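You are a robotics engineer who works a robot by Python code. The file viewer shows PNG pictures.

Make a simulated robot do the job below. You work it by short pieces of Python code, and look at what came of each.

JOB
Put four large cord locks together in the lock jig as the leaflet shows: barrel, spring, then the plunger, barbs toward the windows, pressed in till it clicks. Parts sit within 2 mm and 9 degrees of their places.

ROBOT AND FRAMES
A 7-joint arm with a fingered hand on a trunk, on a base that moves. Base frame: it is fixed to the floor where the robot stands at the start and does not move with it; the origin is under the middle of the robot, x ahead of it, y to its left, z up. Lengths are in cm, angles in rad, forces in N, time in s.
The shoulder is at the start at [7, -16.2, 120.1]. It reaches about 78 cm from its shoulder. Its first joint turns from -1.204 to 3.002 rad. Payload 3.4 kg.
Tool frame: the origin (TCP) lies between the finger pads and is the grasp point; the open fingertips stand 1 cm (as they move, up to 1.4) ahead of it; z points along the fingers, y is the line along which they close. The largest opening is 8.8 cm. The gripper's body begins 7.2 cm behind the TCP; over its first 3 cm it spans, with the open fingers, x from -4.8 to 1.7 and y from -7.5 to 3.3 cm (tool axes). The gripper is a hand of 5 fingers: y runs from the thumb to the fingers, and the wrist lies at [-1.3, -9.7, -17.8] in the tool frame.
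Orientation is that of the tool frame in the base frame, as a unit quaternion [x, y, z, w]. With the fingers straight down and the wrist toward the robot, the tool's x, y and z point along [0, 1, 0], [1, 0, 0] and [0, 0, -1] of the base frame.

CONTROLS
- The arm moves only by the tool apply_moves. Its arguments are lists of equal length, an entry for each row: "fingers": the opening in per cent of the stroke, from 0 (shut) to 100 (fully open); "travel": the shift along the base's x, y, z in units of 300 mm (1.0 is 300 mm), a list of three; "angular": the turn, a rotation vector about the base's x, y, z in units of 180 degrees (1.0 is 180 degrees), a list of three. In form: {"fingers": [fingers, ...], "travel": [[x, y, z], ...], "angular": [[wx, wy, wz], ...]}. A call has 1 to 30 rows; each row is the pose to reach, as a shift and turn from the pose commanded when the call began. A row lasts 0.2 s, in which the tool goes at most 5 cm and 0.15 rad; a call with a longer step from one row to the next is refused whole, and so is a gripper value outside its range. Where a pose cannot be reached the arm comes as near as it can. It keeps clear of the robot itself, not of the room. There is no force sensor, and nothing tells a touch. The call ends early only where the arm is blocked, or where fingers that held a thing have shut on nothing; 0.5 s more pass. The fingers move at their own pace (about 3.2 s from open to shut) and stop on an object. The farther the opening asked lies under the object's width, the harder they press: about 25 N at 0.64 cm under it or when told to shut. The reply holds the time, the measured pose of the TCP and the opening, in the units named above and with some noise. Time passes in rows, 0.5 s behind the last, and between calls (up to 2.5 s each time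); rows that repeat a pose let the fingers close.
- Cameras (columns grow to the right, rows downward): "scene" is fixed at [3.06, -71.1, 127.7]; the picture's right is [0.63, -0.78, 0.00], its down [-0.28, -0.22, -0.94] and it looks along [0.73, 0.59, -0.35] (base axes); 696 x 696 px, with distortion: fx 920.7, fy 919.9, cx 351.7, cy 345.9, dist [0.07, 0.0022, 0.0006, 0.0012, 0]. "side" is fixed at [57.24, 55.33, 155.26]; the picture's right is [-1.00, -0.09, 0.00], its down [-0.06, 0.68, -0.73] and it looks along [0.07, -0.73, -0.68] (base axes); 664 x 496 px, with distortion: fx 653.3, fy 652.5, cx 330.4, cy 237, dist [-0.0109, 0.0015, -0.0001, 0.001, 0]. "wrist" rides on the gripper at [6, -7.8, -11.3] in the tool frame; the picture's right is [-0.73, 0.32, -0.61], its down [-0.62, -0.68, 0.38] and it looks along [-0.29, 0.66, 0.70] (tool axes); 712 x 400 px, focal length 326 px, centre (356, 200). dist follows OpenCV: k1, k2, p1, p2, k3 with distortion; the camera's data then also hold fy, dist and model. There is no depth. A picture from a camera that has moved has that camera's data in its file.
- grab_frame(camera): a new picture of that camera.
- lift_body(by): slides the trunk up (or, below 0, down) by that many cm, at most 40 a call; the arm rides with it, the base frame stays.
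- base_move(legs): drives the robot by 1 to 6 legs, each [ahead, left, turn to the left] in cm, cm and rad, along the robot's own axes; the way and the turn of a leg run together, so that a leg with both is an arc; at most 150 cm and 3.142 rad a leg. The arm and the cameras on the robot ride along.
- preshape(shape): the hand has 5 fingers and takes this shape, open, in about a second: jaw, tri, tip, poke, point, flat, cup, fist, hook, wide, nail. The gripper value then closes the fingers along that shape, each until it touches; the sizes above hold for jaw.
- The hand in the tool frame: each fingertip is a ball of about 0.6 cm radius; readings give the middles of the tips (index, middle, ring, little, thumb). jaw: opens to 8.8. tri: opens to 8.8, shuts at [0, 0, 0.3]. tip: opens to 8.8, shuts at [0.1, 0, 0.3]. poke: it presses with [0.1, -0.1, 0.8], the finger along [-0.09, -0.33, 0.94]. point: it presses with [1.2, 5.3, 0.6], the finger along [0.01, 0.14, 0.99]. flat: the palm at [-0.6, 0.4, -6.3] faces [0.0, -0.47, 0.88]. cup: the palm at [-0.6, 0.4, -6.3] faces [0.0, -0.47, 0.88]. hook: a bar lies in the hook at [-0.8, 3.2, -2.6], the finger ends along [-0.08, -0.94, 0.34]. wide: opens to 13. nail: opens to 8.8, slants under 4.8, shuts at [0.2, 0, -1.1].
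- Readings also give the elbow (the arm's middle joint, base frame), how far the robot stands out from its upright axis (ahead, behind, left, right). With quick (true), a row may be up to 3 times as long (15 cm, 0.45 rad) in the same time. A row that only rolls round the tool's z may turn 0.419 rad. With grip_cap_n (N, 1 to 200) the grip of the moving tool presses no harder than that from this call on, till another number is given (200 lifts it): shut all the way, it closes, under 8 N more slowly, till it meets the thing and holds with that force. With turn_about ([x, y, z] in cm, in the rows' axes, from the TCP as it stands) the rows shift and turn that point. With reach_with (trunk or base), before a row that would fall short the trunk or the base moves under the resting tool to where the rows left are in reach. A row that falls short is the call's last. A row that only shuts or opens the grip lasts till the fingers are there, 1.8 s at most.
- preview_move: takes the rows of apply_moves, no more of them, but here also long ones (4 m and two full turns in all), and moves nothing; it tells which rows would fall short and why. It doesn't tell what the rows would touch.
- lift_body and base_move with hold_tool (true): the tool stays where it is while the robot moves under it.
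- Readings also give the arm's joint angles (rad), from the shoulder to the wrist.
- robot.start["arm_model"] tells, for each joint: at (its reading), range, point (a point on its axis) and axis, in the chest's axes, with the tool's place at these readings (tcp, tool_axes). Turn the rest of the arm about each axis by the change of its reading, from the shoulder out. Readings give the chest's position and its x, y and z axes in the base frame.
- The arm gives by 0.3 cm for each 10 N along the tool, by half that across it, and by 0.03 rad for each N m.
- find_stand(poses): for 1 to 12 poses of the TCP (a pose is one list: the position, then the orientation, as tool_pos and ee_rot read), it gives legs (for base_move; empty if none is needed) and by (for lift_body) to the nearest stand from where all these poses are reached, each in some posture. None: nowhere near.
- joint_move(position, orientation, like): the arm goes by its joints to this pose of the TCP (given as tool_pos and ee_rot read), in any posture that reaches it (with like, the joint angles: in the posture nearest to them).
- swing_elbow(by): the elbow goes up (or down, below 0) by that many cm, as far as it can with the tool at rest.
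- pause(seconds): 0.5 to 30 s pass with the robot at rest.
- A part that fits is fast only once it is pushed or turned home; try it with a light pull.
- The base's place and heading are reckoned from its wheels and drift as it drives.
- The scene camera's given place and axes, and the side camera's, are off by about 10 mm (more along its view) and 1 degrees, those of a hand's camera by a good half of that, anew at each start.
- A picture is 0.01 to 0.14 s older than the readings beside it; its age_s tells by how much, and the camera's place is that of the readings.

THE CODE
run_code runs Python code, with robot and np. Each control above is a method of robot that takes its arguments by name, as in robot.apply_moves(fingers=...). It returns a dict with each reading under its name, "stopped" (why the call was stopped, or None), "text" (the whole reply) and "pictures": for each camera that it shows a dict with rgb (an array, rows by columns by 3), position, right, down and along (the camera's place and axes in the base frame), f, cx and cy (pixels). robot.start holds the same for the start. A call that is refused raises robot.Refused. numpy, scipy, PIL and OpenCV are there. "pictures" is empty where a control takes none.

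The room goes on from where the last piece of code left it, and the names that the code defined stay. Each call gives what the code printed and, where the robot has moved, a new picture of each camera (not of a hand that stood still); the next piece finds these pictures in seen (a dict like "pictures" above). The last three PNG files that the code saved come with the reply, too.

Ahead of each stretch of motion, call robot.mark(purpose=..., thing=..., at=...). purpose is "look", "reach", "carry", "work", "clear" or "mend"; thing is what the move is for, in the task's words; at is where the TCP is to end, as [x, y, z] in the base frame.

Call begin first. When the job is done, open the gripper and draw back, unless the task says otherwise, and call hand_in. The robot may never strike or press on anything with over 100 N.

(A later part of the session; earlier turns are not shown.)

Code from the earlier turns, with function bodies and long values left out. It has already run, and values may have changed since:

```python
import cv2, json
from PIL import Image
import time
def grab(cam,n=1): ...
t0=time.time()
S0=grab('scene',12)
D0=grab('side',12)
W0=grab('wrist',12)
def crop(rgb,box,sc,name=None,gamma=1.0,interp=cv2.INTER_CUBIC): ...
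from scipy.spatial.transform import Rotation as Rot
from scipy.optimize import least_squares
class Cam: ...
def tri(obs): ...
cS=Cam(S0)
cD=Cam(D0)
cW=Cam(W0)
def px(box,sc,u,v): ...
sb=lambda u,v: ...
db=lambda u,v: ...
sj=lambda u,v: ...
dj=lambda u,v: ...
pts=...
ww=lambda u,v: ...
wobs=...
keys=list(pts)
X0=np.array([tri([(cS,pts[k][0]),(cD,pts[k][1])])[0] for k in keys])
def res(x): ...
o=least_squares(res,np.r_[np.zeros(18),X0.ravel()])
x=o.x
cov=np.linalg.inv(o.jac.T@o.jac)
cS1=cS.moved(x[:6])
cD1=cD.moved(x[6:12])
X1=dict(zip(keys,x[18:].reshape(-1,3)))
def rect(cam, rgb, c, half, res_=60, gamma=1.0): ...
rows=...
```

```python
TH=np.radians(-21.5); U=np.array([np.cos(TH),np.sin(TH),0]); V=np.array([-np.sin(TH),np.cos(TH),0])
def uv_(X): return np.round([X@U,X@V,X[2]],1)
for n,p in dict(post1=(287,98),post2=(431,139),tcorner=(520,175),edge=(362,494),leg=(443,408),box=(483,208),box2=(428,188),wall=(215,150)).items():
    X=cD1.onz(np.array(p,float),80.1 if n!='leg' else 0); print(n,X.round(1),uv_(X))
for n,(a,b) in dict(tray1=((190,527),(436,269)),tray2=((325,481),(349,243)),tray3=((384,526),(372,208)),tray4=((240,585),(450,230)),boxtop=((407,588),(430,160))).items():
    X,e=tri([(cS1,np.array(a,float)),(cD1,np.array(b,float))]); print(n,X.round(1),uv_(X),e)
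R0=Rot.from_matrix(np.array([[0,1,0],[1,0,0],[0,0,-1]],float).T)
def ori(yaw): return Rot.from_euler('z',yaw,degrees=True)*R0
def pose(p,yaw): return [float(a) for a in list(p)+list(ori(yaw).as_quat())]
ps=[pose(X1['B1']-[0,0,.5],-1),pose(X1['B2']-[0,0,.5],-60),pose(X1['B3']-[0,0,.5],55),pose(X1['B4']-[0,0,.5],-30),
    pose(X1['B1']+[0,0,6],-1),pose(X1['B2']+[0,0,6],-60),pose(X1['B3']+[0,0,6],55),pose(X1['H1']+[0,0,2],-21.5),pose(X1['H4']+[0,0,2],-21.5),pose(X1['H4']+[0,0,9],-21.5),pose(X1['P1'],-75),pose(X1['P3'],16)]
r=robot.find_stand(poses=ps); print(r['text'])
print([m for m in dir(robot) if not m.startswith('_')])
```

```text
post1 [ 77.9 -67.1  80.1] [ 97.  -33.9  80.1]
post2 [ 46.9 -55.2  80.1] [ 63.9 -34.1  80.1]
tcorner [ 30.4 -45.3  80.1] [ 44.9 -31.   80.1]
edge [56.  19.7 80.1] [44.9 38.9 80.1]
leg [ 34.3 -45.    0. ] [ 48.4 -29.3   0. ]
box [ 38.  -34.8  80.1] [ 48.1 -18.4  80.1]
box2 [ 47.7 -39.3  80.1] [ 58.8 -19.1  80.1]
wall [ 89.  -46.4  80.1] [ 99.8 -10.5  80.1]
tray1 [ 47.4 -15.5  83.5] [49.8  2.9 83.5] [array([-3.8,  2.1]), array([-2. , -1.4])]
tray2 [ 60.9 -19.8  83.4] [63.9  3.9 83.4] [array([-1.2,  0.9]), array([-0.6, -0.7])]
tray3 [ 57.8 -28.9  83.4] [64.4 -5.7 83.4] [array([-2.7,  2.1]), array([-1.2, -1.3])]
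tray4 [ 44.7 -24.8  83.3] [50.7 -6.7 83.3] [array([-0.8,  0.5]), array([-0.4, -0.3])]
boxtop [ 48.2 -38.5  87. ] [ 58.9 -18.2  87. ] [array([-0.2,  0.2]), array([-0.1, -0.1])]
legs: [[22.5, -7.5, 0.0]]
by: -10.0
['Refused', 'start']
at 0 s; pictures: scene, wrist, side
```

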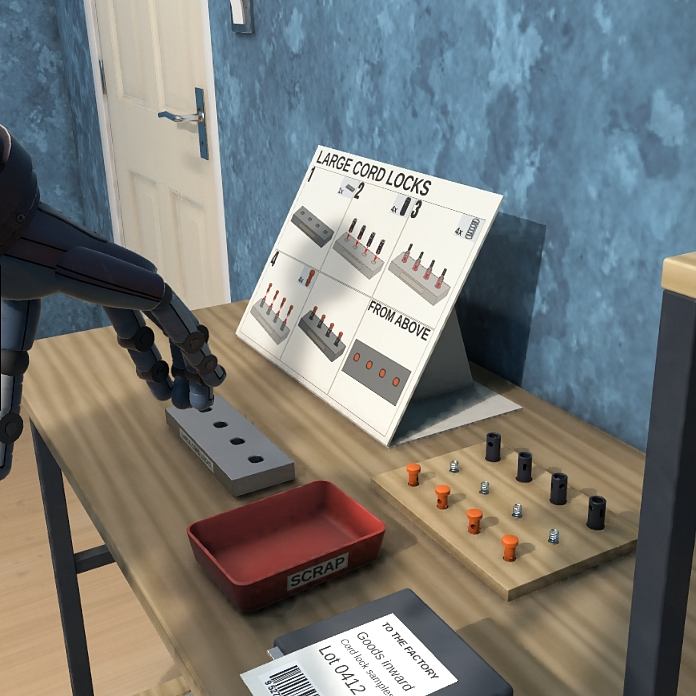

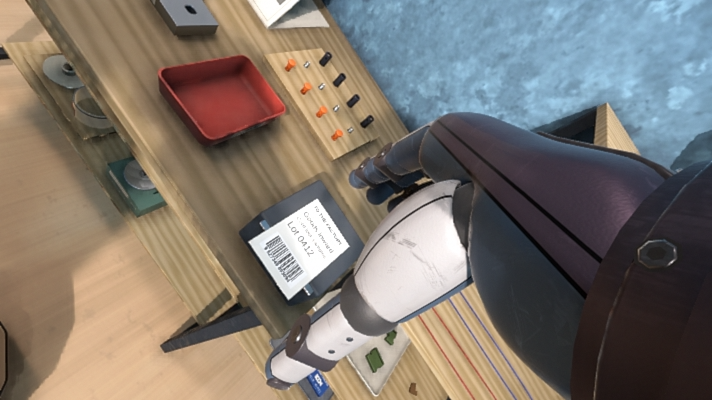

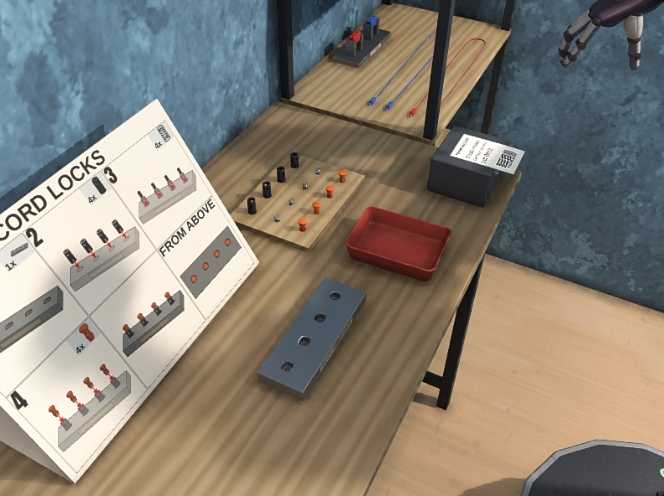

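```python
am=robot.start['arm_model']; q0=np.array(am['at']); RNG=np.array(am['range']); PT=np.array(am['point']); AX=np.array(am['axis']); AX/=np.linalg.norm(AX,axis=1)[:,None]
TCP0=np.array(am['tcp']); TA0=np.array(am['tool_axes']).T
def rod(a,t):
    K=np.array([[0,-a[2],a[1]],[a[2],0,-a[0]],[-a[1],a[0],0]]); return np.eye(3)+np.sin(t)*K+(1-np.cos(t))*K@K
def fk(q):
    R=np.eye(3); t=np.zeros(3); P=[];A=[]
    for i in range(7):
        P.append(R@PT[i]+t); A.append(R@AX[i])
        Ri=rod(AX[i],q[i]-q0[i]); t=t+R@(PT[i]-Ri@PT[i]); R=R@Ri
    return R@TCP0+t,R@TA0,np.array(P),np.array(A)
MID=RNG.mean(1); HW=(RNG[:,1]-RNG[:,0])/2
def ik(p,Rm,q,it=80,null=0.05):
    q=q.copy()
    for k in range(it):
        t,R,P,A=fk(q); e=np.r_[(p-t)/30,Rot.from_matrix(Rm@R.T).as_rotvec()]
        J=np.vstack([np.cross(A,t-P).T/30,A.T])
        w=np.ones(7)
        for rep in range(3):
            Jw=J*w; Jp=Jw.T@np.linalg.inv(Jw@Jw.T+1e-3*np.eye(6)); dq=Jp@e
            if k<it-10: dq+=w*((np.eye(7)-Jp@Jw)@(-null*4*((q-MID)/HW)**7))
            bad=((q<=RNG[:,0]+1e-6)&(dq<0))|((q>=RNG[:,1]-1e-6)&(dq>0))
            if not bad.any(): break
            w[bad]=0
        n=np.abs(dq).max()
        if n>0.3: dq*=0.3/n
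        q=np.clip(q+dq,RNG[:,0],RNG[:,1])
    t,R,P,A=fk(q)
    return q,np.linalg.norm(p-t)+30*Rot.from_matrix(Rm@R.T).magnitude(),P
tasks=[('B1',-1),('B2',-60),('B3',55),('B4',-30),('H1',-21.5),('H4',-21.5),('P1',-75),('P3',16),('P4',-44),('S1',-21.5)]
def test(bx,by,hd,cz):
    Rb=Rot.from_euler('z',hd,degrees=True).as_matrix(); c=np.array([bx,by,cz])
    print('stand',bx,by,hd,cz,'uv',uv_(c))
    for k,y in tasks:
        q,e,P=ik(Rb.T@(X1[k]-c),Rb.T@ori(y).as_matrix(),np.array([0.3,0.8,0.9,1.3,1.5,-0.5,0.3]))
        print('  ',k,y,round(e,2),q.round(2),'elbow',uv_(Rb@P[3]+c))
test(22.5,-7.5,0,110); test(15,-6,0,115); test(15,-6,-21.5,115); test(20,-8,-21.5,120); test(11,-5,0,112)
```

```text
stand 22.5 -7.5 0 110 uv [ 23.7   1.3 110. ]
   B1 -1 0.0 [ 1.29  0.94 -1.48  1.79  0.84 -1.09  1.03] elbow [ 63.  -25.5 104.7]
   B2 -60 0.0 [ 1.83  0.68 -2.27  1.72  1.12 -1.35  2.2 ] elbow [ 65.9 -18.2 114.9]
   B3 55 0.0 [ 1.04  1.11 -1.09  1.42  1.81 -1.06 -0.83] elbow [ 59.3 -30.3 103.2]
   B4 -30 0.0 [ 1.25  1.24 -1.48  1.89  0.77 -1.21  1.36] elbow [ 57.8 -32.8 106.4]
   H1 -21.5 11.72 [ 0.09 -0.4  -0.6   1.8  -0.78 -1.41  0.74] elbow [35.6  3.4 82.5]
   H4 -21.5 0.0 [ 1.91  0.1  -2.33  2.25  0.98 -1.35  2.67] elbow [ 64.2  -0.9 118.5]
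   P1 -75 14.39 [ 0.26 -0.4   0.17  1.91 -1.   -1.41  0.84] elbow [41.2  3.5 83. ]
   P3 16 0.0 [ 0.35  1.31 -0.55  2.18  0.94 -0.98  0.55] elbow [ 52.  -36.4 102.1]
   P4 -44 0.0 [-0.88  2.21  0.25  2.29  0.72 -1.13  2.34] elbow [ 60.4 -27.5 120. ]
   S1 -21.5 0.0 [ 1.57  0.85 -1.98  1.98  0.72 -1.26  1.78] elbow [ 64.7 -22.8 109. ]
stand 15 -6 0 115 uv [ 1.62e+01 -1.00e-01  1.15e+02]
   B1 -1 0.0 [ 0.98  0.67 -1.    1.31  0.75 -1.05  0.6 ] elbow [ 55.6 -20.3 102.1]
   B2 -60 0.0 [ 0.88 -0.29  0.66  1.21 -1.04 -1.27  0.58] elbow [48.7  3.4 97.5]
   B3 55 0.0 [ 1.13  0.76 -1.11  0.74  1.86 -1.15 -1.21] elbow [ 56.6 -22.1 106. ]
   B4 -30 0.0 [ 0.95  0.97 -1.09  1.44  0.68 -1.13  1.09] elbow [ 53.  -28.5 104.8]
   H1 -21.5 5.23 [ 0.43 -0.4  -0.46  1.36 -0.63 -1.41  0.84] elbow [36.7  5.1 90.6]
   H4 -21.5 3.59 [ 0.1  -0.4  -0.19  1.93 -0.66 -1.41  0.36] elbow [29.2  1.4 87.2]
   P1 -75 5.82 [ 0.62 -0.4   0.41  1.41 -1.1  -1.41  0.94] elbow [42.1  4.9 93. ]
   P3 16 0.0 [ 0.52  1.06 -0.66  1.79  0.96 -0.96  0.28] elbow [ 47.6 -32.8 101.7]
   P4 -44 0.0 [ 1.39  1.12 -1.85  1.9   0.66 -1.28  1.84] elbow [ 52.8 -31.3 111.4]
   S1 -21.5 0.0 [ 1.17  0.74 -1.51  1.54  0.62 -1.17  1.41] elbow [ 56.7 -21.3 105.5]
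stand 15 -6 -21.5 115 uv [ 1.62e+01 -1.00e-01  1.15e+02]
   B1 -1 0.0 [ 1.1   0.05 -0.98  0.81  0.68 -0.98  0.3 ] elbow [ 51.6 -15.1 102.5]
   B2 -60 0.0 [ 1.06 -0.26 -0.35  0.57 -0.39 -1.33  1.13] elbow [ 50.3  -7.2 102.8]
   B3 55 3.64 [ 1.3   0.04 -0.76  0.11  1.4  -1.26 -1.48] elbow [ 53.6 -15.3 108.8]
   B4 -30 0.0 [ 1.05  0.35 -1.    1.08  0.52 -1.16  0.8 ] elbow [ 49.9 -24.2 101.6]
   H1 -21.5 3.08 [ 1.17 -0.4  -1.68  1.1   0.56 -1.41  1.63] elbow [ 48.3  -1.3 104. ]
   H4 -21.5 3.97 [ 0.19 -0.4  -0.61  1.66 -0.57 -1.41  0.52] elbow [30.8 -2.5 88.2]
   P1 -75 0.0 [ 1.59 -0.15 -2.24  1.06  1.37 -1.36  2.25] elbow [ 53.5  -9.3 113.9]
   P3 16 0.0 [ 0.98  0.6  -1.13  1.52  0.98 -0.98  0.18] elbow [ 46.2 -31.4 101. ]
   P4 -44 0.0 [ 1.48  0.55 -1.94  1.63  0.77 -1.21  1.78] elbow [ 50.7 -30.  111.6]
   S1 -21.5 0.0 [ 0.95  0.11 -1.04  1.16  0.34 -1.25  0.9 ] elbow [ 49.4 -16.9  98.3]
stand 20 -8 -21.5 120 uv [ 2.15e+01 -1.00e-01  1.20e+02]
   B1 -1 0.0 [ 0.89  0.14 -0.95  1.13  0.5  -1.05  0.44] elbow [ 53.6 -18.1 101.8]
   B2 -60 0.0 [ 0.72 -0.31 -0.19  0.98 -0.64 -1.39  1.  ] elbow [50.  -6.1 99.8]
   B3 55 0.0 [ 1.12  0.24 -1.07  0.55  1.65 -1.14 -1.29] elbow [ 56.8 -20.9 107.9]
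   B4 -30 0.0 [ 0.79  0.39 -0.85  1.33  0.33 -1.22  0.83] elbow [ 50.9 -25.8 100.8]
   H1 -21.5 3.59 [ 1.04 -0.4  -1.79  1.16  0.47 -1.41  1.76] elbow [ 51.9  -1.4 105.7]
   H4 -21.5 0.21 [ 0.01 -0.4  -0.68  1.71 -0.67 -1.41  0.56] elbow [31.2 -2.3 92.3]
   P1 -75 8.38 [ 0.36 -0.4  -0.27  1.3  -0.87 -1.41  1.23] elbow [41.1 -3.3 94.6]
   P3 16 0.0 [ 0.7   0.62 -0.98  1.69  0.78 -1.    0.21] elbow [ 47.  -32.2 101. ]
   P4 -44 0.0 [ 0.26 -0.26  0.04  1.78 -0.47 -1.4   0.27] elbow [39.1 -8.2 91.9]
   S1 -21.5 0.0 [ 0.59  0.   -0.68  1.35 -0.04 -1.3   0.69] elbow [ 47.5 -14.4  95.5]
stand 11 -5 0 112 uv [ 12.1  -0.6 112. ]
   B1 -1 0.0 [ 1.1   0.58 -0.98  1.06  0.82 -1.04  0.43] elbow [ 53.2 -17.5 101.2]
   B2 -60 0.0 [ 1.08 -0.24  0.81  0.93 -1.18 -1.2   0.65] elbow [48.5  2.3 99.5]
   B3 55 1.81 [ 1.23  0.6  -0.91  0.44  1.65 -1.3  -1.31] elbow [ 54.2 -17.9 104.9]
   B4 -30 0.0 [ 1.1   0.88 -1.13  1.23  0.76 -1.12  0.95] elbow [ 51.1 -26.2 103.4]
   H1 -21.5 5.33 [ 0.62 -0.4  -0.39  1.2  -0.56 -1.41  0.83] elbow [36.9  6.1 90.8]
   H4 -21.5 5.23 [ 0.26 -0.4  -0.11  1.83 -0.63 -1.41  0.32] elbow [29.3  2.3 85.4]
   P1 -75 3.79 [ 0.86 -0.4   0.57  1.19 -1.22 -1.41  0.94] elbow [42.6  5.7 95. ]
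   P3 16 0.0 [ 0.77  1.04 -0.83  1.64  1.08 -0.97  0.2 ] elbow [ 46.5 -31.6 100.9]
   P4 -44 0.0 [ 1.5   1.06 -1.87  1.76  0.78 -1.25  1.72] elbow [ 50.  -30.3 110. ]
   S1 -21.5 0.0 [ 1.24  0.68 -1.48  1.37  0.72 -1.14  1.26] elbow [ 53.6 -19.9 104. ]
at 0 s; pictures: none, as the robot has not moved
```

```python
tz,Rz,Pz,Az=fk(np.zeros(7)); print(tz.round(2),Rz.round(3),Pz.round(2),Az.round(3),sep='\n')
SH=Pz[1]; WR_T=Rz.T@(Pz[5]-tz); print(WR_T)
q4s=np.linspace(RNG[3,0],RNG[3,1],200); ds=np.array([np.linalg.norm(fk(np.array([0,0,0,a,0,0,0]))[2][5]-SH) for a in q4s]); print(ds[::20].round(1))
```

```text
[  4.07 -14.8  -76.98]
[[-0.     0.798 -0.602]
 [ 1.    -0.001 -0.002]
 [-0.002 -0.602 -0.798]]
[[ 7.080e+00 -9.230e+00  2.000e-02]
 [ 7.080e+00 -1.589e+01  3.000e-02]
 [ 7.080e+00 -1.591e+01 -9.230e+00]
 [ 9.920e+00 -1.596e+01 -3.085e+01]
 [ 7.060e+00 -1.598e+01 -3.920e+01]
 [ 7.040e+00 -1.601e+01 -5.695e+01]
 [ 7.040e+00 -1.603e+01 -6.245e+01]]
[[ 0.    -1.     0.002]
 [-1.    -0.     0.001]
 [-0.001 -0.002 -1.   ]
 [ 0.    -1.     0.002]
 [-0.001 -0.002 -1.   ]
 [-0.    -1.     0.002]
 [-0.001 -0.002 -1.   ]]
[ -1.25750625  -9.68733517 -17.77812215]
[57.1 57.2 56.5 54.9 52.4 49.2 45.2 40.5 35.2 29.4]
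at 0 s; pictures: none, as the robot has not moved
```

```python
def postures(p,Rm,n=72):
    w=p+Rm@WR_T-SH; d=np.linalg.norm(w)
    if d>56.9 or d<ds[-1]: return None
    q4=np.interp(d,ds[::-1][:-20],q4s[::-1][:-20])
    R4=rod(np.array([0,-1.,0]),q4); e0=Pz[3]-SH; w0=e0+R4@(Pz[5]-Pz[3])
    Ra=Rot.align_vectors([w],[w0])[0]
    Rs=Rot.from_rotvec(np.outer(np.linspace(-np.pi,np.pi,n,endpoint=False),w/d))*Ra
    a=-Rs.as_euler('YXZ')
    Rw=(Rs*Rot.from_matrix(R4)).inv()*Rot.from_matrix(Rm@Rz.T)
    b=-Rw.as_euler('ZYZ')
    Q=np.c_[a,np.full(n,q4),b]
    return Q,Rs.apply(e0)+SH
def best(p,Rm,c,Rb):
    o=postures(Rb.T@(p-c),Rb.T@Rm)
    if o is None: return -1,None,None
    Q,E=o; E=E@Rb.T+c
    m=np.minimum(Q-RNG[:,0],RNG[:,1]-Q); m[:,3]=np.minimum(m[:,3],(Q[:,3]-0.5))
    m=m.min(1)
    ds_=np.linalg.norm(np.c_[np.maximum(62-E@U,0),np.maximum(E@V+33,0),np.maximum(E[:,2]-115,0)],axis=1)
    m=np.minimum(m,(ds_-10)/20); m=np.minimum(m,(E[:,2]-95)/20)
    i=m.argmax(); return m[i],Q[i],E[i]
tasks=[('B1',-1),('B2',-60),('B3',55),('B4',-30),('H1',-21.5),('H4',-21.5),('P1',-75),('P3',16),('P4',-44),('S1',-21.5)]
out=[]
for u in [14,18]:
  for v in [-5,0,5,10,15]:
    for hd in [-20,0,15,30]:
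      for cz in [110,115,120,125,130]:
        c=u*U+v*V+[0,0,cz]; Rb=Rot.from_euler('z',hd,degrees=True).as_matrix()
        ms=[min(best(X1[k]+[0,0,dz],ori(y).as_matrix(),c,Rb)[0] for dz in ([0,4] if k[0]!='H' else [2,6])) for k,y in tasks]
        out.append((round(min(ms),2),u,v,hd,cz,np.round(ms,2)))
out.sort(key=lambda a:-a[0])
for o in out[:15]: print(o)
out.sort(key=lambda a:-np.delete(a[5],2).min())
print()
for o in out[:15]: print(o)
```

```text
(np.float64(0.11), 14, -5, 15, 120, array([0.31, 0.27, 0.12, 0.41, 0.24, 0.17, 0.11, 0.26, 0.25, 0.27]))
(np.float64(0.1), 18, -5, 15, 125, array([0.28, 0.26, 0.17, 0.36, 0.21, 0.12, 0.1 , 0.32, 0.2 , 0.29]))
(np.float64(0.1), 18, 5, 0, 120, array([0.3 , 0.25, 0.19, 0.32, 0.21, 0.11, 0.1 , 0.37, 0.18, 0.31]))
(np.float64(0.09), 18, -5, 30, 130, array([0.45, 0.4 , 0.18, 0.55, 0.21, 0.09, 0.18, 0.45, 0.37, 0.44]))
(np.float64(0.09), 18, 5, 0, 115, array([0.22, 0.22, 0.12, 0.31, 0.22, 0.12, 0.09, 0.31, 0.18, 0.24]))
(np.float64(0.08), 18, 0, 0, 115, array([0.21, 0.22, 0.13, 0.22, 0.19, 0.16, 0.09, 0.21, 0.08, 0.21]))
(np.float64(0.08), 18, 0, 0, 120, array([0.26, 0.25, 0.16, 0.24, 0.19, 0.16, 0.12, 0.28, 0.08, 0.27]))
(np.float64(0.07), 14, 0, 15, 115, array([0.36, 0.3 , 0.14, 0.5 , 0.2 , 0.13, 0.07, 0.3 , 0.35, 0.23]))
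(np.float64(0.07), 14, 5, 15, 115, array([0.43, 0.37, 0.1 , 0.57, 0.18, 0.07, 0.13, 0.41, 0.44, 0.29]))
(np.float64(0.07), 18, 0, 15, 125, array([0.32, 0.27, 0.15, 0.45, 0.19, 0.07, 0.1 , 0.38, 0.28, 0.3 ]))
(np.float64(0.06), 14, -5, 15, 115, array([0.29, 0.26, 0.15, 0.42, 0.22, 0.17, 0.06, 0.27, 0.25, 0.2 ]))
(np.float64(0.06), 14, -5, 30, 120, array([0.51, 0.46, 0.15, 0.56, 0.19, 0.06, 0.23, 0.33, 0.44, 0.36]))
(np.float64(0.06), 14, 0, 0, 110, array([0.27, 0.23, 0.06, 0.27, 0.24, 0.22, 0.08, 0.23, 0.13, 0.28]))
(np.float64(0.06), 14, 5, 15, 110, array([0.43, 0.36, 0.25, 0.58, 0.2 , 0.06, 0.1 , 0.37, 0.45, 0.28]))
(np.float64(0.06), 18, -5, 15, 120, array([0.23, 0.19, 0.16, 0.36, 0.2 , 0.12, 0.06, 0.23, 0.2 , 0.23]))

(-1, 14, 10, -20, 115, array([ 0.31,  0.21, -1.  ,  0.4 ,  0.18,  0.28,  0.18,  0.5 ,  0.41,
        0.54]))
(-1, 14, 15, -20, 110, array([ 0.43,  0.36, -1.  ,  0.42,  0.29,  0.29,  0.18,  0.59,  0.42,
        0.57]))
(-1, 14, 15, -20, 115, array([ 0.32,  0.28, -1.  ,  0.31,  0.27,  0.27,  0.18,  0.61,  0.46,
        0.59]))
(-1, 18, 15, -20, 125, array([ 0.36,  0.32, -1.  ,  0.34,  0.22,  0.18,  0.19,  0.62,  0.47,
        0.57]))
(-1, 14, 0, 15, 130, array([ 0.4 ,  0.29, -1.  ,  0.52,  0.25,  0.17,  0.18,  0.52,  0.34,
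        0.5 ]))
(-1, 14, 5, 0, 125, array([ 0.42,  0.33, -1.  ,  0.41,  0.26,  0.18,  0.17,  0.51,  0.27,
        0.46]))
(-1, 14, 15, 0, 125, array([ 0.43,  0.42, -1.  ,  0.34,  0.19,  0.17,  0.21,  0.67,  0.55,
        0.62]))
(-1, 14, 0, 0, 125, array([ 0.35,  0.18, -1.  ,  0.33,  0.24,  0.2 ,  0.16,  0.41,  0.17,
        0.41]))
(-1, 14, 10, 0, 125, array([ 0.45,  0.4 , -1.  ,  0.46,  0.22,  0.16,  0.18,  0.58,  0.4 ,
        0.52]))
(-1, 14, 15, 15, 130, array([ 0.38,  0.41, -1.  ,  0.18,  0.16,  0.17,  0.31,  0.61,  0.66,
        0.7 ]))
(-1, 18, 15, -20, 115, array([ 0.52,  0.34, -1.  ,  0.42,  0.22,  0.2 ,  0.16,  0.54,  0.4 ,
        0.46]))
(-1, 18, 15, -20, 120, array([ 0.55,  0.37, -1.  ,  0.48,  0.21,  0.18,  0.16,  0.57,  0.44,
        0.5 ]))
(-1, 14, 5, 15, 130, array([ 0.44,  0.38, -1.  ,  0.47,  0.23,  0.15,  0.19,  0.59,  0.42,
        0.55]))
(-1, 14, 10, -20, 110, array([ 0.42,  0.32, -1.  ,  0.43,  0.19,  0.29,  0.15,  0.47,  0.38,
        0.52]))
(-1, 14, 10, 15, 130, array([ 0.43,  0.42, -1.  ,  0.36,  0.18,  0.15,  0.23,  0.66,  0.51,
        0.64]))
at 0 s; pictures: none, as the robot has not moved
```

```python
for i in range(3):
    w=grab('wrist'); print(w['position'],w['along'],w['r'].keys())
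robot.mark(purpose='reach',thing='first barrel',at=[45.1,-36.7,108.7])
r=robot.base_move(legs=[[19,0,0]]); print(r['text'])
r=robot.preshape(shape='tip'); print(r['text'])
```

```text
[ 18.26 -30.83 120.04] [ 0.6578 -0.2886 -0.6957] dict_keys(['stopped', 'text', 'taken', 'pictures'])
[ 18.26 -30.83 120.04] [ 0.6578 -0.2886 -0.6957] dict_keys(['stopped', 'text', 'taken', 'pictures'])
[ 18.26 -30.83 120.04] [ 0.6578 -0.2886 -0.6957] dict_keys(['stopped', 'text', 'taken', 'pictures'])
t: 1.9
tool_pos: [45.71, -36.57, 108.77]
ee_rot: [0.706, 0.708, 0.002, -0.002]
finger_gap: 8.77
shape: jaw
fingertips: [[0.48, 4.92, 0.28], [-0.91, 5.04, 0.29], [-2.32, 5.05, 0.0], [-3.56, 4.81, -1.59], [-0.03, -4.96, 0.02]]
joint angles: [-1.159, 1.002, 1.674, 2.48, 1.573, -1.412, 0.347]
elbow: [13.3, -43.87, 114.59]
trunk travel left (down, up): [-68.7, 25.3]
robot x, y, heading: [19.43, -0.25, 0.004]
stands out: [32.5, 26.1, 26.1, 50.0]
chest position: [19.46, -0.39, 120.09]
chest axes: [[1.0, 0.0038, 0.0001], [-0.0038, 1.0, 0.0023], [-0.0001, -0.0023, 1.0]]
t: 2.9
tool_pos: [45.58, -36.63, 108.73]
ee_rot: [0.706, 0.708, 0.002, -0.002]
finger_gap: 8.61
shape: tip
fingertips: [[0.03, 4.8, 0.24], [-0.81, -0.26, -3.78], [-2.1, -0.47, -4.23], [-3.02, -0.77, -4.67], [-0.03, -4.96, 0.02]]
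joint angles: [-1.159, 1.002, 1.674, 2.48, 1.573, -1.412, 0.347]
elbow: [13.3, -43.87, 114.59]
trunk travel left (down, up): [-68.7, 25.3]
robot x, y, heading: [19.44, -0.25, 0.004]
stands out: [31.6, 26.1, 26.1, 50.0]
chest position: [19.41, -0.39, 120.09]
chest axes: [[1.0, 0.0037, 0.0007], [-0.0037, 1.0, 0.0023], [-0.0007, -0.0023, 1.0]]
at 3 s; pictures: scene, wrist, side
```

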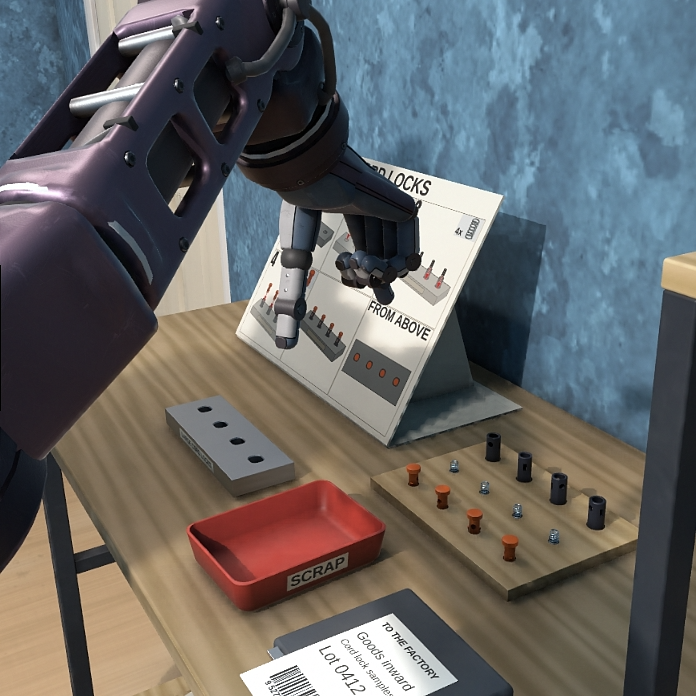

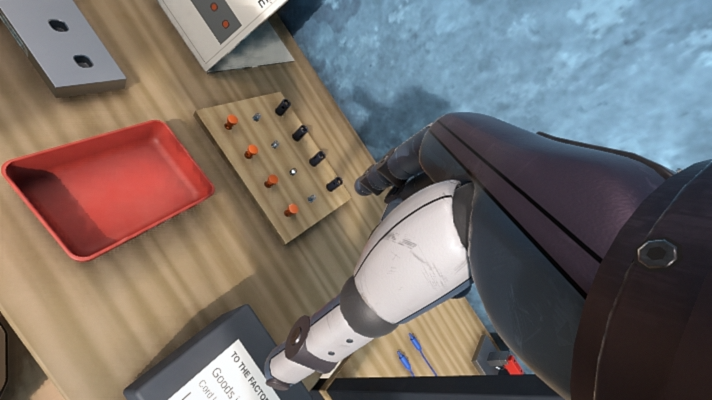

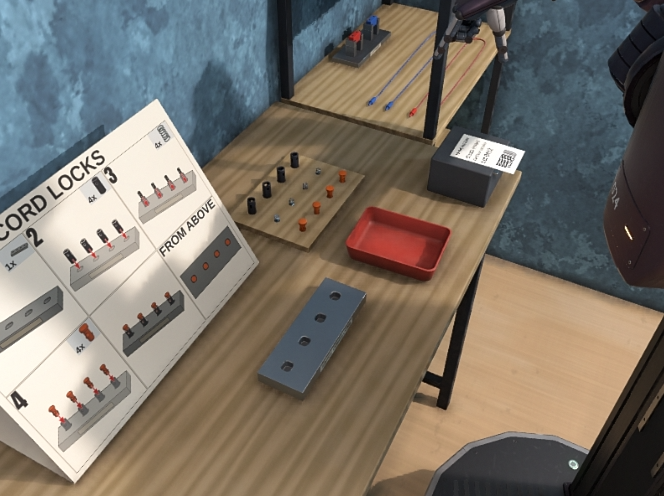

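```python
S1=grab('scene',10); D1=grab('side',10); W1=grab('wrist',8); print(W1['position'],W1['along'],seen['wrist']['position'])
last=r; LOG=[]
cmd_p=np.array(r['tool_pos'],float); cmd_R=Rot.from_quat(r['ee_rot']); cmd_f=100.
from scipy.interpolate import splprep, splev
def plan(way,Rend=None,f=None,v=3.0,w=0.10,n=None,rspan=(0,1),fspan=(0,0.0),blend=2.0):
    """rows along a corner-rounded polyline, eased at both ends; v cm/row and w rad/row are peak rates"""
    W=[cmd_p]+[np.array(a,float) for a in way]; P=[W[0]]
    for i in range(1,len(W)-1):
        a,b,c=W[i-1],W[i],W[i+1]; la=np.linalg.norm(b-a); lc=np.linalg.norm(c-b)
        p0=b+(a-b)/la*min(blend,la*.5); p1=b+(c-b)/lc*min(blend,lc*.5)
        P+=[(1-t)**2*p0+2*t*(1-t)*b+t*t*p1 for t in np.linspace(0,1,9)]
    P=np.array(P+[W[-1]]); L=np.r_[0,np.cumsum(np.linalg.norm(np.diff(P,axis=0),axis=1)+1e-9)]
    rv=np.zeros(3) if Rend is None else (Rend*cmd_R.inv()).as_rotvec()
    N=n or 1
    while True:
        t=np.arange(1,N+1)/N; s=0.3*t+0.7*(1-np.cos(np.pi*t))/2
        Q=np.c_[[np.interp(s*L[-1],L,P[:,k]) for k in range(3)]].T
        a=np.clip((s-rspan[0])/(rspan[1]-rspan[0]),0,1)
        if n or (np.diff(np.r_[0,s]).max()*L[-1]<=v and np.diff(np.r_[0,a]).max()*np.linalg.norm(rv)<=w) or N>=30: break
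        N+=1
    ff=cmd_f if f is None else f
    F=[float(ff if fspan[1]==0 else cmd_f+(ff-cmd_f)*np.clip((x-fspan[0])/(fspan[1]-fspan[0]),0,1)) for x in s]
    return dict(fingers=F,travel=((Q-cmd_p)/30).tolist(),angular=(np.outer(a,rv)/np.pi).tolist())
def show(r):
    Rm=Rot.from_quat(r['ee_rot'])
    print('t',r['t'],'stop',r['stopped'],'pos',r['tool_pos'],'err',(np.array(r['tool_pos'])-cmd_p).round(2),'rerr',np.degrees((Rm*cmd_R.inv()).as_rotvec()).round(2),'gap',r['finger_gap'],'tips',r['fingertips'][0],r['fingertips'][4],'\n   q',r['joint angles'],'elbow uv',uv_(np.array(r['elbow'])),'chest',r['chest position'])
def run(rows,**kw):
    global cmd_p,cmd_R,cmd_f,last
    r=robot.apply_moves(**rows,**kw)
    cmd_p=cmd_p+30*np.array(rows['travel'][-1]); cmd_R=Rot.from_rotvec(np.pi*np.array(rows['angular'][-1]))*cmd_R; cmd_f=rows['fingers'][-1]; last=r
    LOG.append((cmd_p.copy(),cmd_R,{k:v for k,v in r.items() if k!='pictures'})); show(r)
    if r['stopped']: print(r['text'])
    return r
rows=plan([[60,-33,96],X1['B4']+[0,0,3]],ori(-30),35); print(len(rows['fingers']))
print(robot.preview_move(**rows)['text'])
def prev(seq):
    rows=dict(fingers=[30]*len(seq),travel=[((np.array(p)-cmd_p)/30).tolist() for p,y in seq],angular=[((ori(y)*cmd_R.inv()).as_rotvec()/np.pi).tolist() for p,y in seq])
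    print(robot.preview_move(**rows)['text'])
Z=np.array([0,0,1.])
prev([(X1['B4']+3*Z,-30),(X1['B4'],-30),(X1['H1']+6*Z,-21.5),(X1['H1']+2*Z,-21.5),(X1['B3']+3*Z,55),(X1['B3'],55),(X1['H2']+6*Z,-21.5),(X1['B2']+3*Z,-60),(X1['B2'],-60),(X1['H3']+6*Z,-21.5),(X1['B1'],0),(X1['H4']+6*Z,-21.5),(X1['P1'],-75)])
```

```text
[ 37.79 -30.64 119.99] [ 0.6599 -0.2848 -0.6953] [ 37.79 -30.64 119.99]
18
would fall short: row 18 (row 18: joint 1 at its end (1 is at the shoulder); short by 0.4 cm and 0.0 rad; another posture of the arm reaches the last pose; with reach_with the robot looks for a place from which the rows are in reach)
fingertips at the last pose, as now bent (base frame): [[77.0, -44.1, 86.6], [72.2, -42.2, 90.6], [71.3, -43.3, 91.2], [70.6, -43.9, 91.5], [68.5, -39.2, 86.7]]
would fall short: row 1, 2, 3, 4, 5, 6, 7, 8, 9, 10, 11, 12, 13 (row 1: joint 1 at its end (1 is at the shoulder); short by 0.6 cm and 0.0 rad; another posture of the arm reaches the last pose; with reach_with the robot looks for a place from which the rows are in reach)
fingertips at the last pose, as now bent (base frame): [[70.3, -28.9, 82.9], [68.2, -24.2, 86.9], [66.9, -24.4, 87.5], [66.0, -24.3, 87.8], [67.7, -19.5, 83.0]]
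at 3 s; pictures: scene, wrist, side
```

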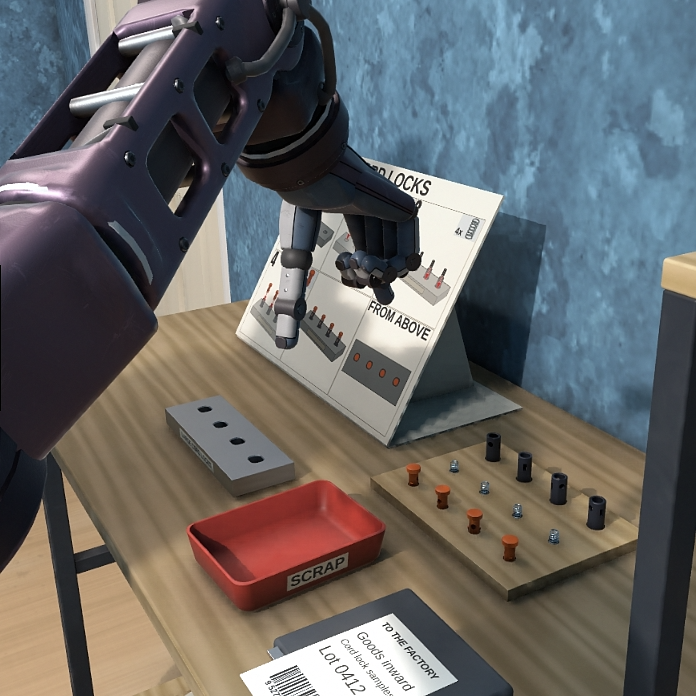

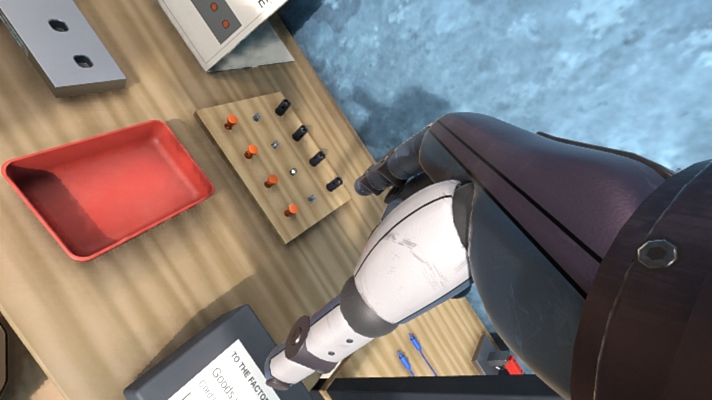

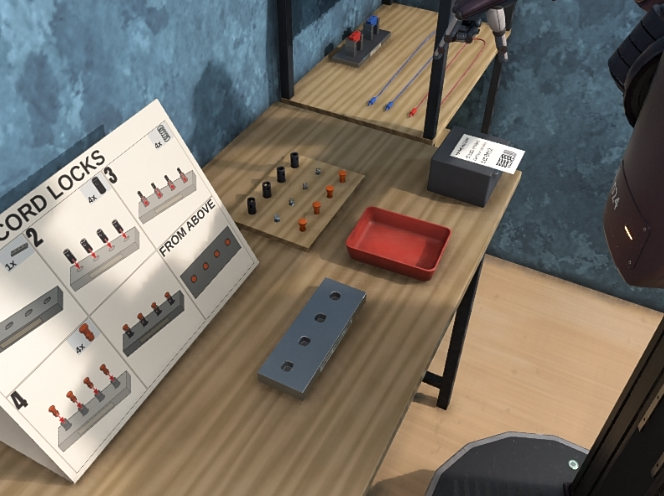

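```python
CH=np.array(last['chest position']); RB=np.array(last['chest axes']).T
for k,y in tasks:
    m,q,e=best(X1[k]+(2*Z if k[0]=='H' else 0),ori(y).as_matrix(),CH,RB); print(k,round(m,2),q.round(2),uv_(e))
tp=np.array([67,-30,91.]); 
Q,E=postures(RB.T@(tp-CH),RB.T@ori(-15).as_matrix(),36)
for q,e in zip(Q,E):
    if (np.minimum(q-RNG[:,0],RNG[:,1]-q)>0).all(): print(q.round(2),uv_(RB@e+CH))
m,qt,e=best(tp,ori(-15).as_matrix(),CH,RB); print(m,qt)
qs=np.array(last['joint angles'])
for t in np.linspace(0,1,11):
    p,R,P,A=fk(qs+(qt-qs)*t); print(round(t,1),uv_(RB@p+CH),'elbow',uv_(RB@P[3]+CH),'wrist',uv_(RB@P[5]+CH),R[:,2].round(2))
```

```text
B1 0.38 [ 0.67  0.75 -0.7   1.39  0.68 -1.    0.44] [ 53.3 -17.6 102.7]
B2 0.32 [ 1.53  0.7  -2.22  1.34  0.97 -1.1   2.06] [ 60.6 -13.  117.3]
B3 0.16 [ 1.29  0.86 -1.92  0.66  2.66 -0.97 -1.6 ] [ 58.3 -17.6 112.9]
B4 0.36 [ 1.49 -0.04  2.15  1.43 -0.77 -0.71 -1.43] [ 59.6   5.  116.1]
H1 0.21 [ 1.64 -0.05 -2.35  1.67  0.97 -1.2   2.41] [ 57.9   9.4 120.3]
H4 0.1 [ 1.67  0.35 -2.47  2.12  0.63 -1.3   2.55] [ 61.5  -2.5 120.9]
P1 0.12 [ 1.63  0.53 -2.41  1.64  1.13 -1.3   2.63] [ 61.6  -8.1 119.7]
P3 0.43 [ 0.07  1.02 -0.24  1.73  1.01 -0.88 -0.01] [ 44.  -28.  103.5]
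P4 0.24 [ 1.58 -0.16  2.32  1.88 -0.4  -0.72 -1.7 ] [ 58.2   8.8 118.5]
S1 0.31 [ 1.43  0.84 -2.14  1.61  0.57 -0.86  1.79] [ 59.1 -17.  115.4]
[ 1.98  1.11 -2.55  2.03  0.64 -0.84  1.67] [ 54.5 -24.9 124.1]
[ 1.75  1.21 -2.22  2.03  0.66 -0.93  1.51] [ 53.3 -26.6 120.7]
[ 1.37  1.26 -1.75  2.03  0.67 -1.03  1.36] [ 52.1 -27.6 117.2]
[ 0.92  1.25 -1.22  2.03  0.67 -1.13  1.22] [ 50.8 -28.  113.5]
[ 0.59  1.18 -0.8   2.03  0.64 -1.23  1.08] [ 49.6 -27.7 109.8]
[ 0.4   1.07 -0.52  2.03  0.61 -1.32  0.95] [ 48.4 -26.7 106.2]
[ 0.3   0.94 -0.32  2.03  0.56 -1.41  0.82] [ 47.2 -25.1 102.8]
[ 1.74 -0.37  2.21  2.03 -0.68 -1.01 -1.82] [ 54.7  14.  123.5]
[ 1.85 -0.28  2.35  2.03 -0.67 -0.91 -1.97] [ 55.7  11.8 126.6]
[ 1.95 -0.18  2.48  2.03 -0.63 -0.81 -2.14] [ 56.6   9.  129.2]
0.17509420784039326 [ 0.59069446  1.17685135 -0.80080647  2.03403838  0.64300404 -1.22841897
  1.08420965]
0.0 [ 55.9 -17.1 108.8] elbow [ 28.6 -35.9 114.7] wrist [ 47.4 -21.9 126.6] [ 0. -0. -1.]
0.1 [ 58.  -15.9 106.5] elbow [ 30.5 -35.4 112.1] wrist [ 49.7 -21.9 124. ] [ 0.01  0.1  -1.  ]
0.2 [ 60.2 -14.2 104.2] elbow [ 32.7 -34.7 110. ] wrist [ 52.  -21.1 121.5] [ 0.02  0.18 -0.98]
0.3 [ 62.2 -12.2 102. ] elbow [ 35.  -33.8 108.4] wrist [ 54.3 -19.7 119.2] [ 0.02  0.23 -0.97]
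0.4 [ 64.1 -10.  100. ] elbow [ 37.4 -32.8 107.3] wrist [ 56.5 -17.7 117.1] [ 0.01  0.26 -0.96]
0.5 [65.8 -7.7 98.1] elbow [ 39.9 -31.8 106.7] wrist [ 58.4 -15.4 115.4] [-0.01  0.27 -0.96]
0.6 [67.3 -5.7 96.3] elbow [ 42.2 -30.8 106.5] wrist [ 60.  -12.9 113.8] [-0.02  0.26 -0.97]
0.7 [68.8 -4.1 94.7] elbow [ 44.4 -29.8 106.8] wrist [ 61.3 -10.5 112.4] [-0.02  0.22 -0.98]
0.8 [70.2 -3.1 93.2] elbow [ 46.4 -29.  107.5] wrist [ 62.3  -8.4 111.1] [-0.02  0.16 -0.99]
0.9 [71.7 -2.8 91.9] elbow [ 48.1 -28.3 108.5] wrist [ 63.1  -6.8 109.9] [-0.02  0.09 -1.  ]
1.0 [73.3 -3.3 90.9] elbow [ 49.6 -27.7 109.8] wrist [ 63.8  -5.7 108.7] [-0. -0. -1.]
at 3 s; pictures: none, as the robot has not moved
```

```python
def vline(obs):
    A=[];b=[]
    for c,uv in obs:
        v=c.ray(np.array(uv,float)); n=np.array([-v[1],v[0]]); n/=np.linalg.norm(n); A.append(n); b.append(n@c.C[:2])
    return np.r_[np.linalg.lstsq(np.array(A),np.array(b),rcond=None)[0],0]
print('post',uv_(vline([(cS1,(640,520)),(cD1,(424,135))])))
tp=np.array([71,-28,90.5])
Q,E=postures(RB.T@(tp-CH),RB.T@ori(-1).as_matrix(),36)
ok=[(q,uv_(RB@e+CH)) for q,e in zip(Q,E) if (np.minimum(q-RNG[:,0],RNG[:,1]-q)>0).all() and q[2]<0]
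q,e=min(ok,key=lambda a:abs(a[1][2]-107)); print(q.round(2),e)
robot.mark(purpose='reach',thing='first barrel',at=[78.2,-28.0,83.3])
r=robot.joint_move(position=tp.tolist(),orientation=ori(-1).as_quat().tolist(),like=q.tolist())
cmd_p=tp.copy(); cmd_R=ori(-1); last=r; show(r)
W2=grab('wrist',8); S2=grab('scene',6); D2=grab('side',6); r2=r
```

```text
post [ 65.1 -33.    0. ]
[ 0.58  1.02 -0.67  1.86  0.74 -1.16  0.67] [ 50.8 -24.6 106.5]
t 7.2 stop None pos [70.97, -28.0, 90.43] err [-0.03  0.   -0.07] rerr [0.   0.16 0.03] gap 8.61 tips [0.03, 4.8, 0.24] [-0.03, -4.96, 0.02] 
   q [0.6, 1.023, -0.693, 1.861, 0.745, -1.161, 0.684] elbow uv [ 51.  -24.5 106.9] chest [19.54, -0.31, 120.1]
at 7 s; pictures: scene, wrist, side
```

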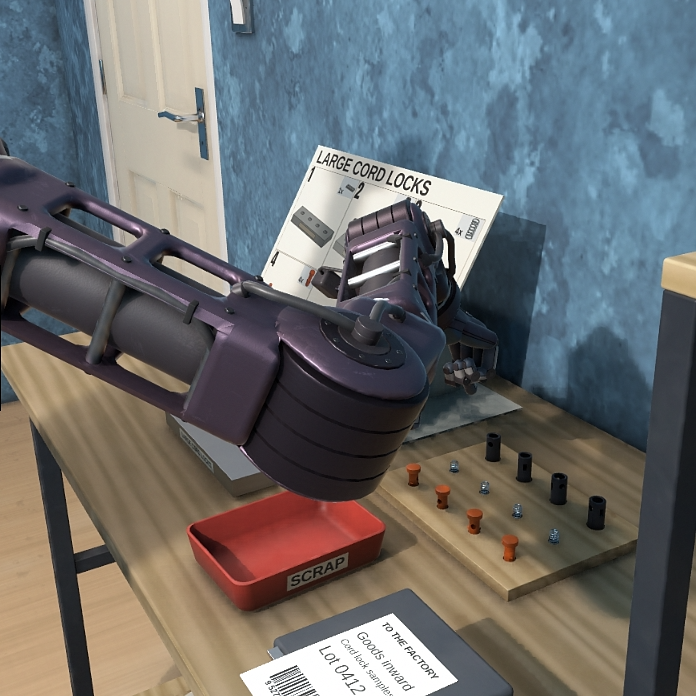

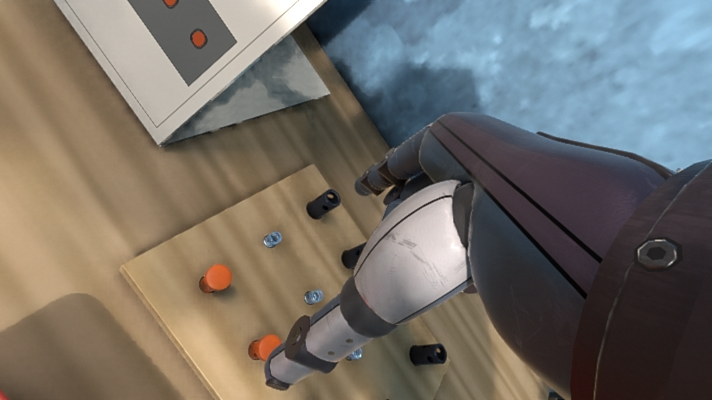

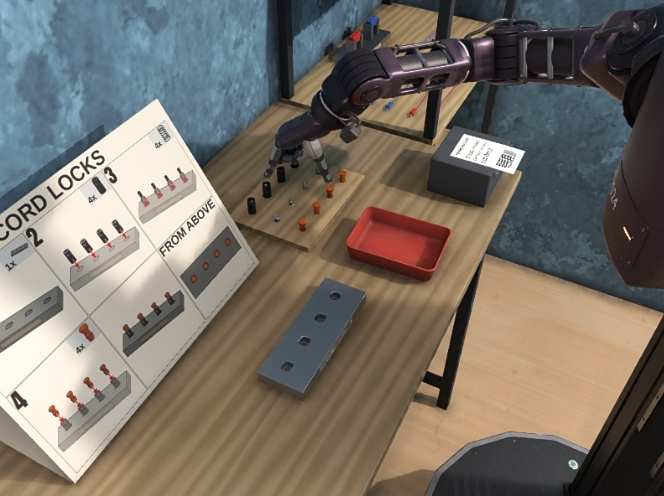

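```python
crop(W2['rgb'],(110,80,460,400),4,'a.png',0.7)
crop(W1['rgb'],(30,0,390,250),4,'b.png',0.8)
Image.fromarray(np.hstack([crop(D2['rgb'],(250,110,350,200),8,None,0.6),crop(S1['rgb'],(265,240,405,360),6,None,0.6)])).save('c.png')
prev([(X1['B1']+3*Z,-1),(X1['B1'],-1),(X1['H1']+6*Z,-21.5),(X1['H1']+2*Z,-21.5),(X1['B2']+3*Z,-60),(X1['B2'],-60),(X1['H2']+6*Z,-21.5),(X1['B3']+3*Z,55),(X1['B3'],55),(X1['H3']+6*Z,-21.5),(X1['B4'],-30),(X1['H4']+6*Z,-21.5),(X1['P1'],-75)])
```

```text
every row is in reach
fingertips at the last pose, as now bent (base frame): [[70.2, -29.1, 82.9], [68.1, -24.4, 87.0], [66.7, -24.4, 87.7], [65.8, -24.6, 88.2], [67.6, -19.6, 83.0]]
at 7 s; pictures: scene, wrist, side, a.png, b.png, c.png
```

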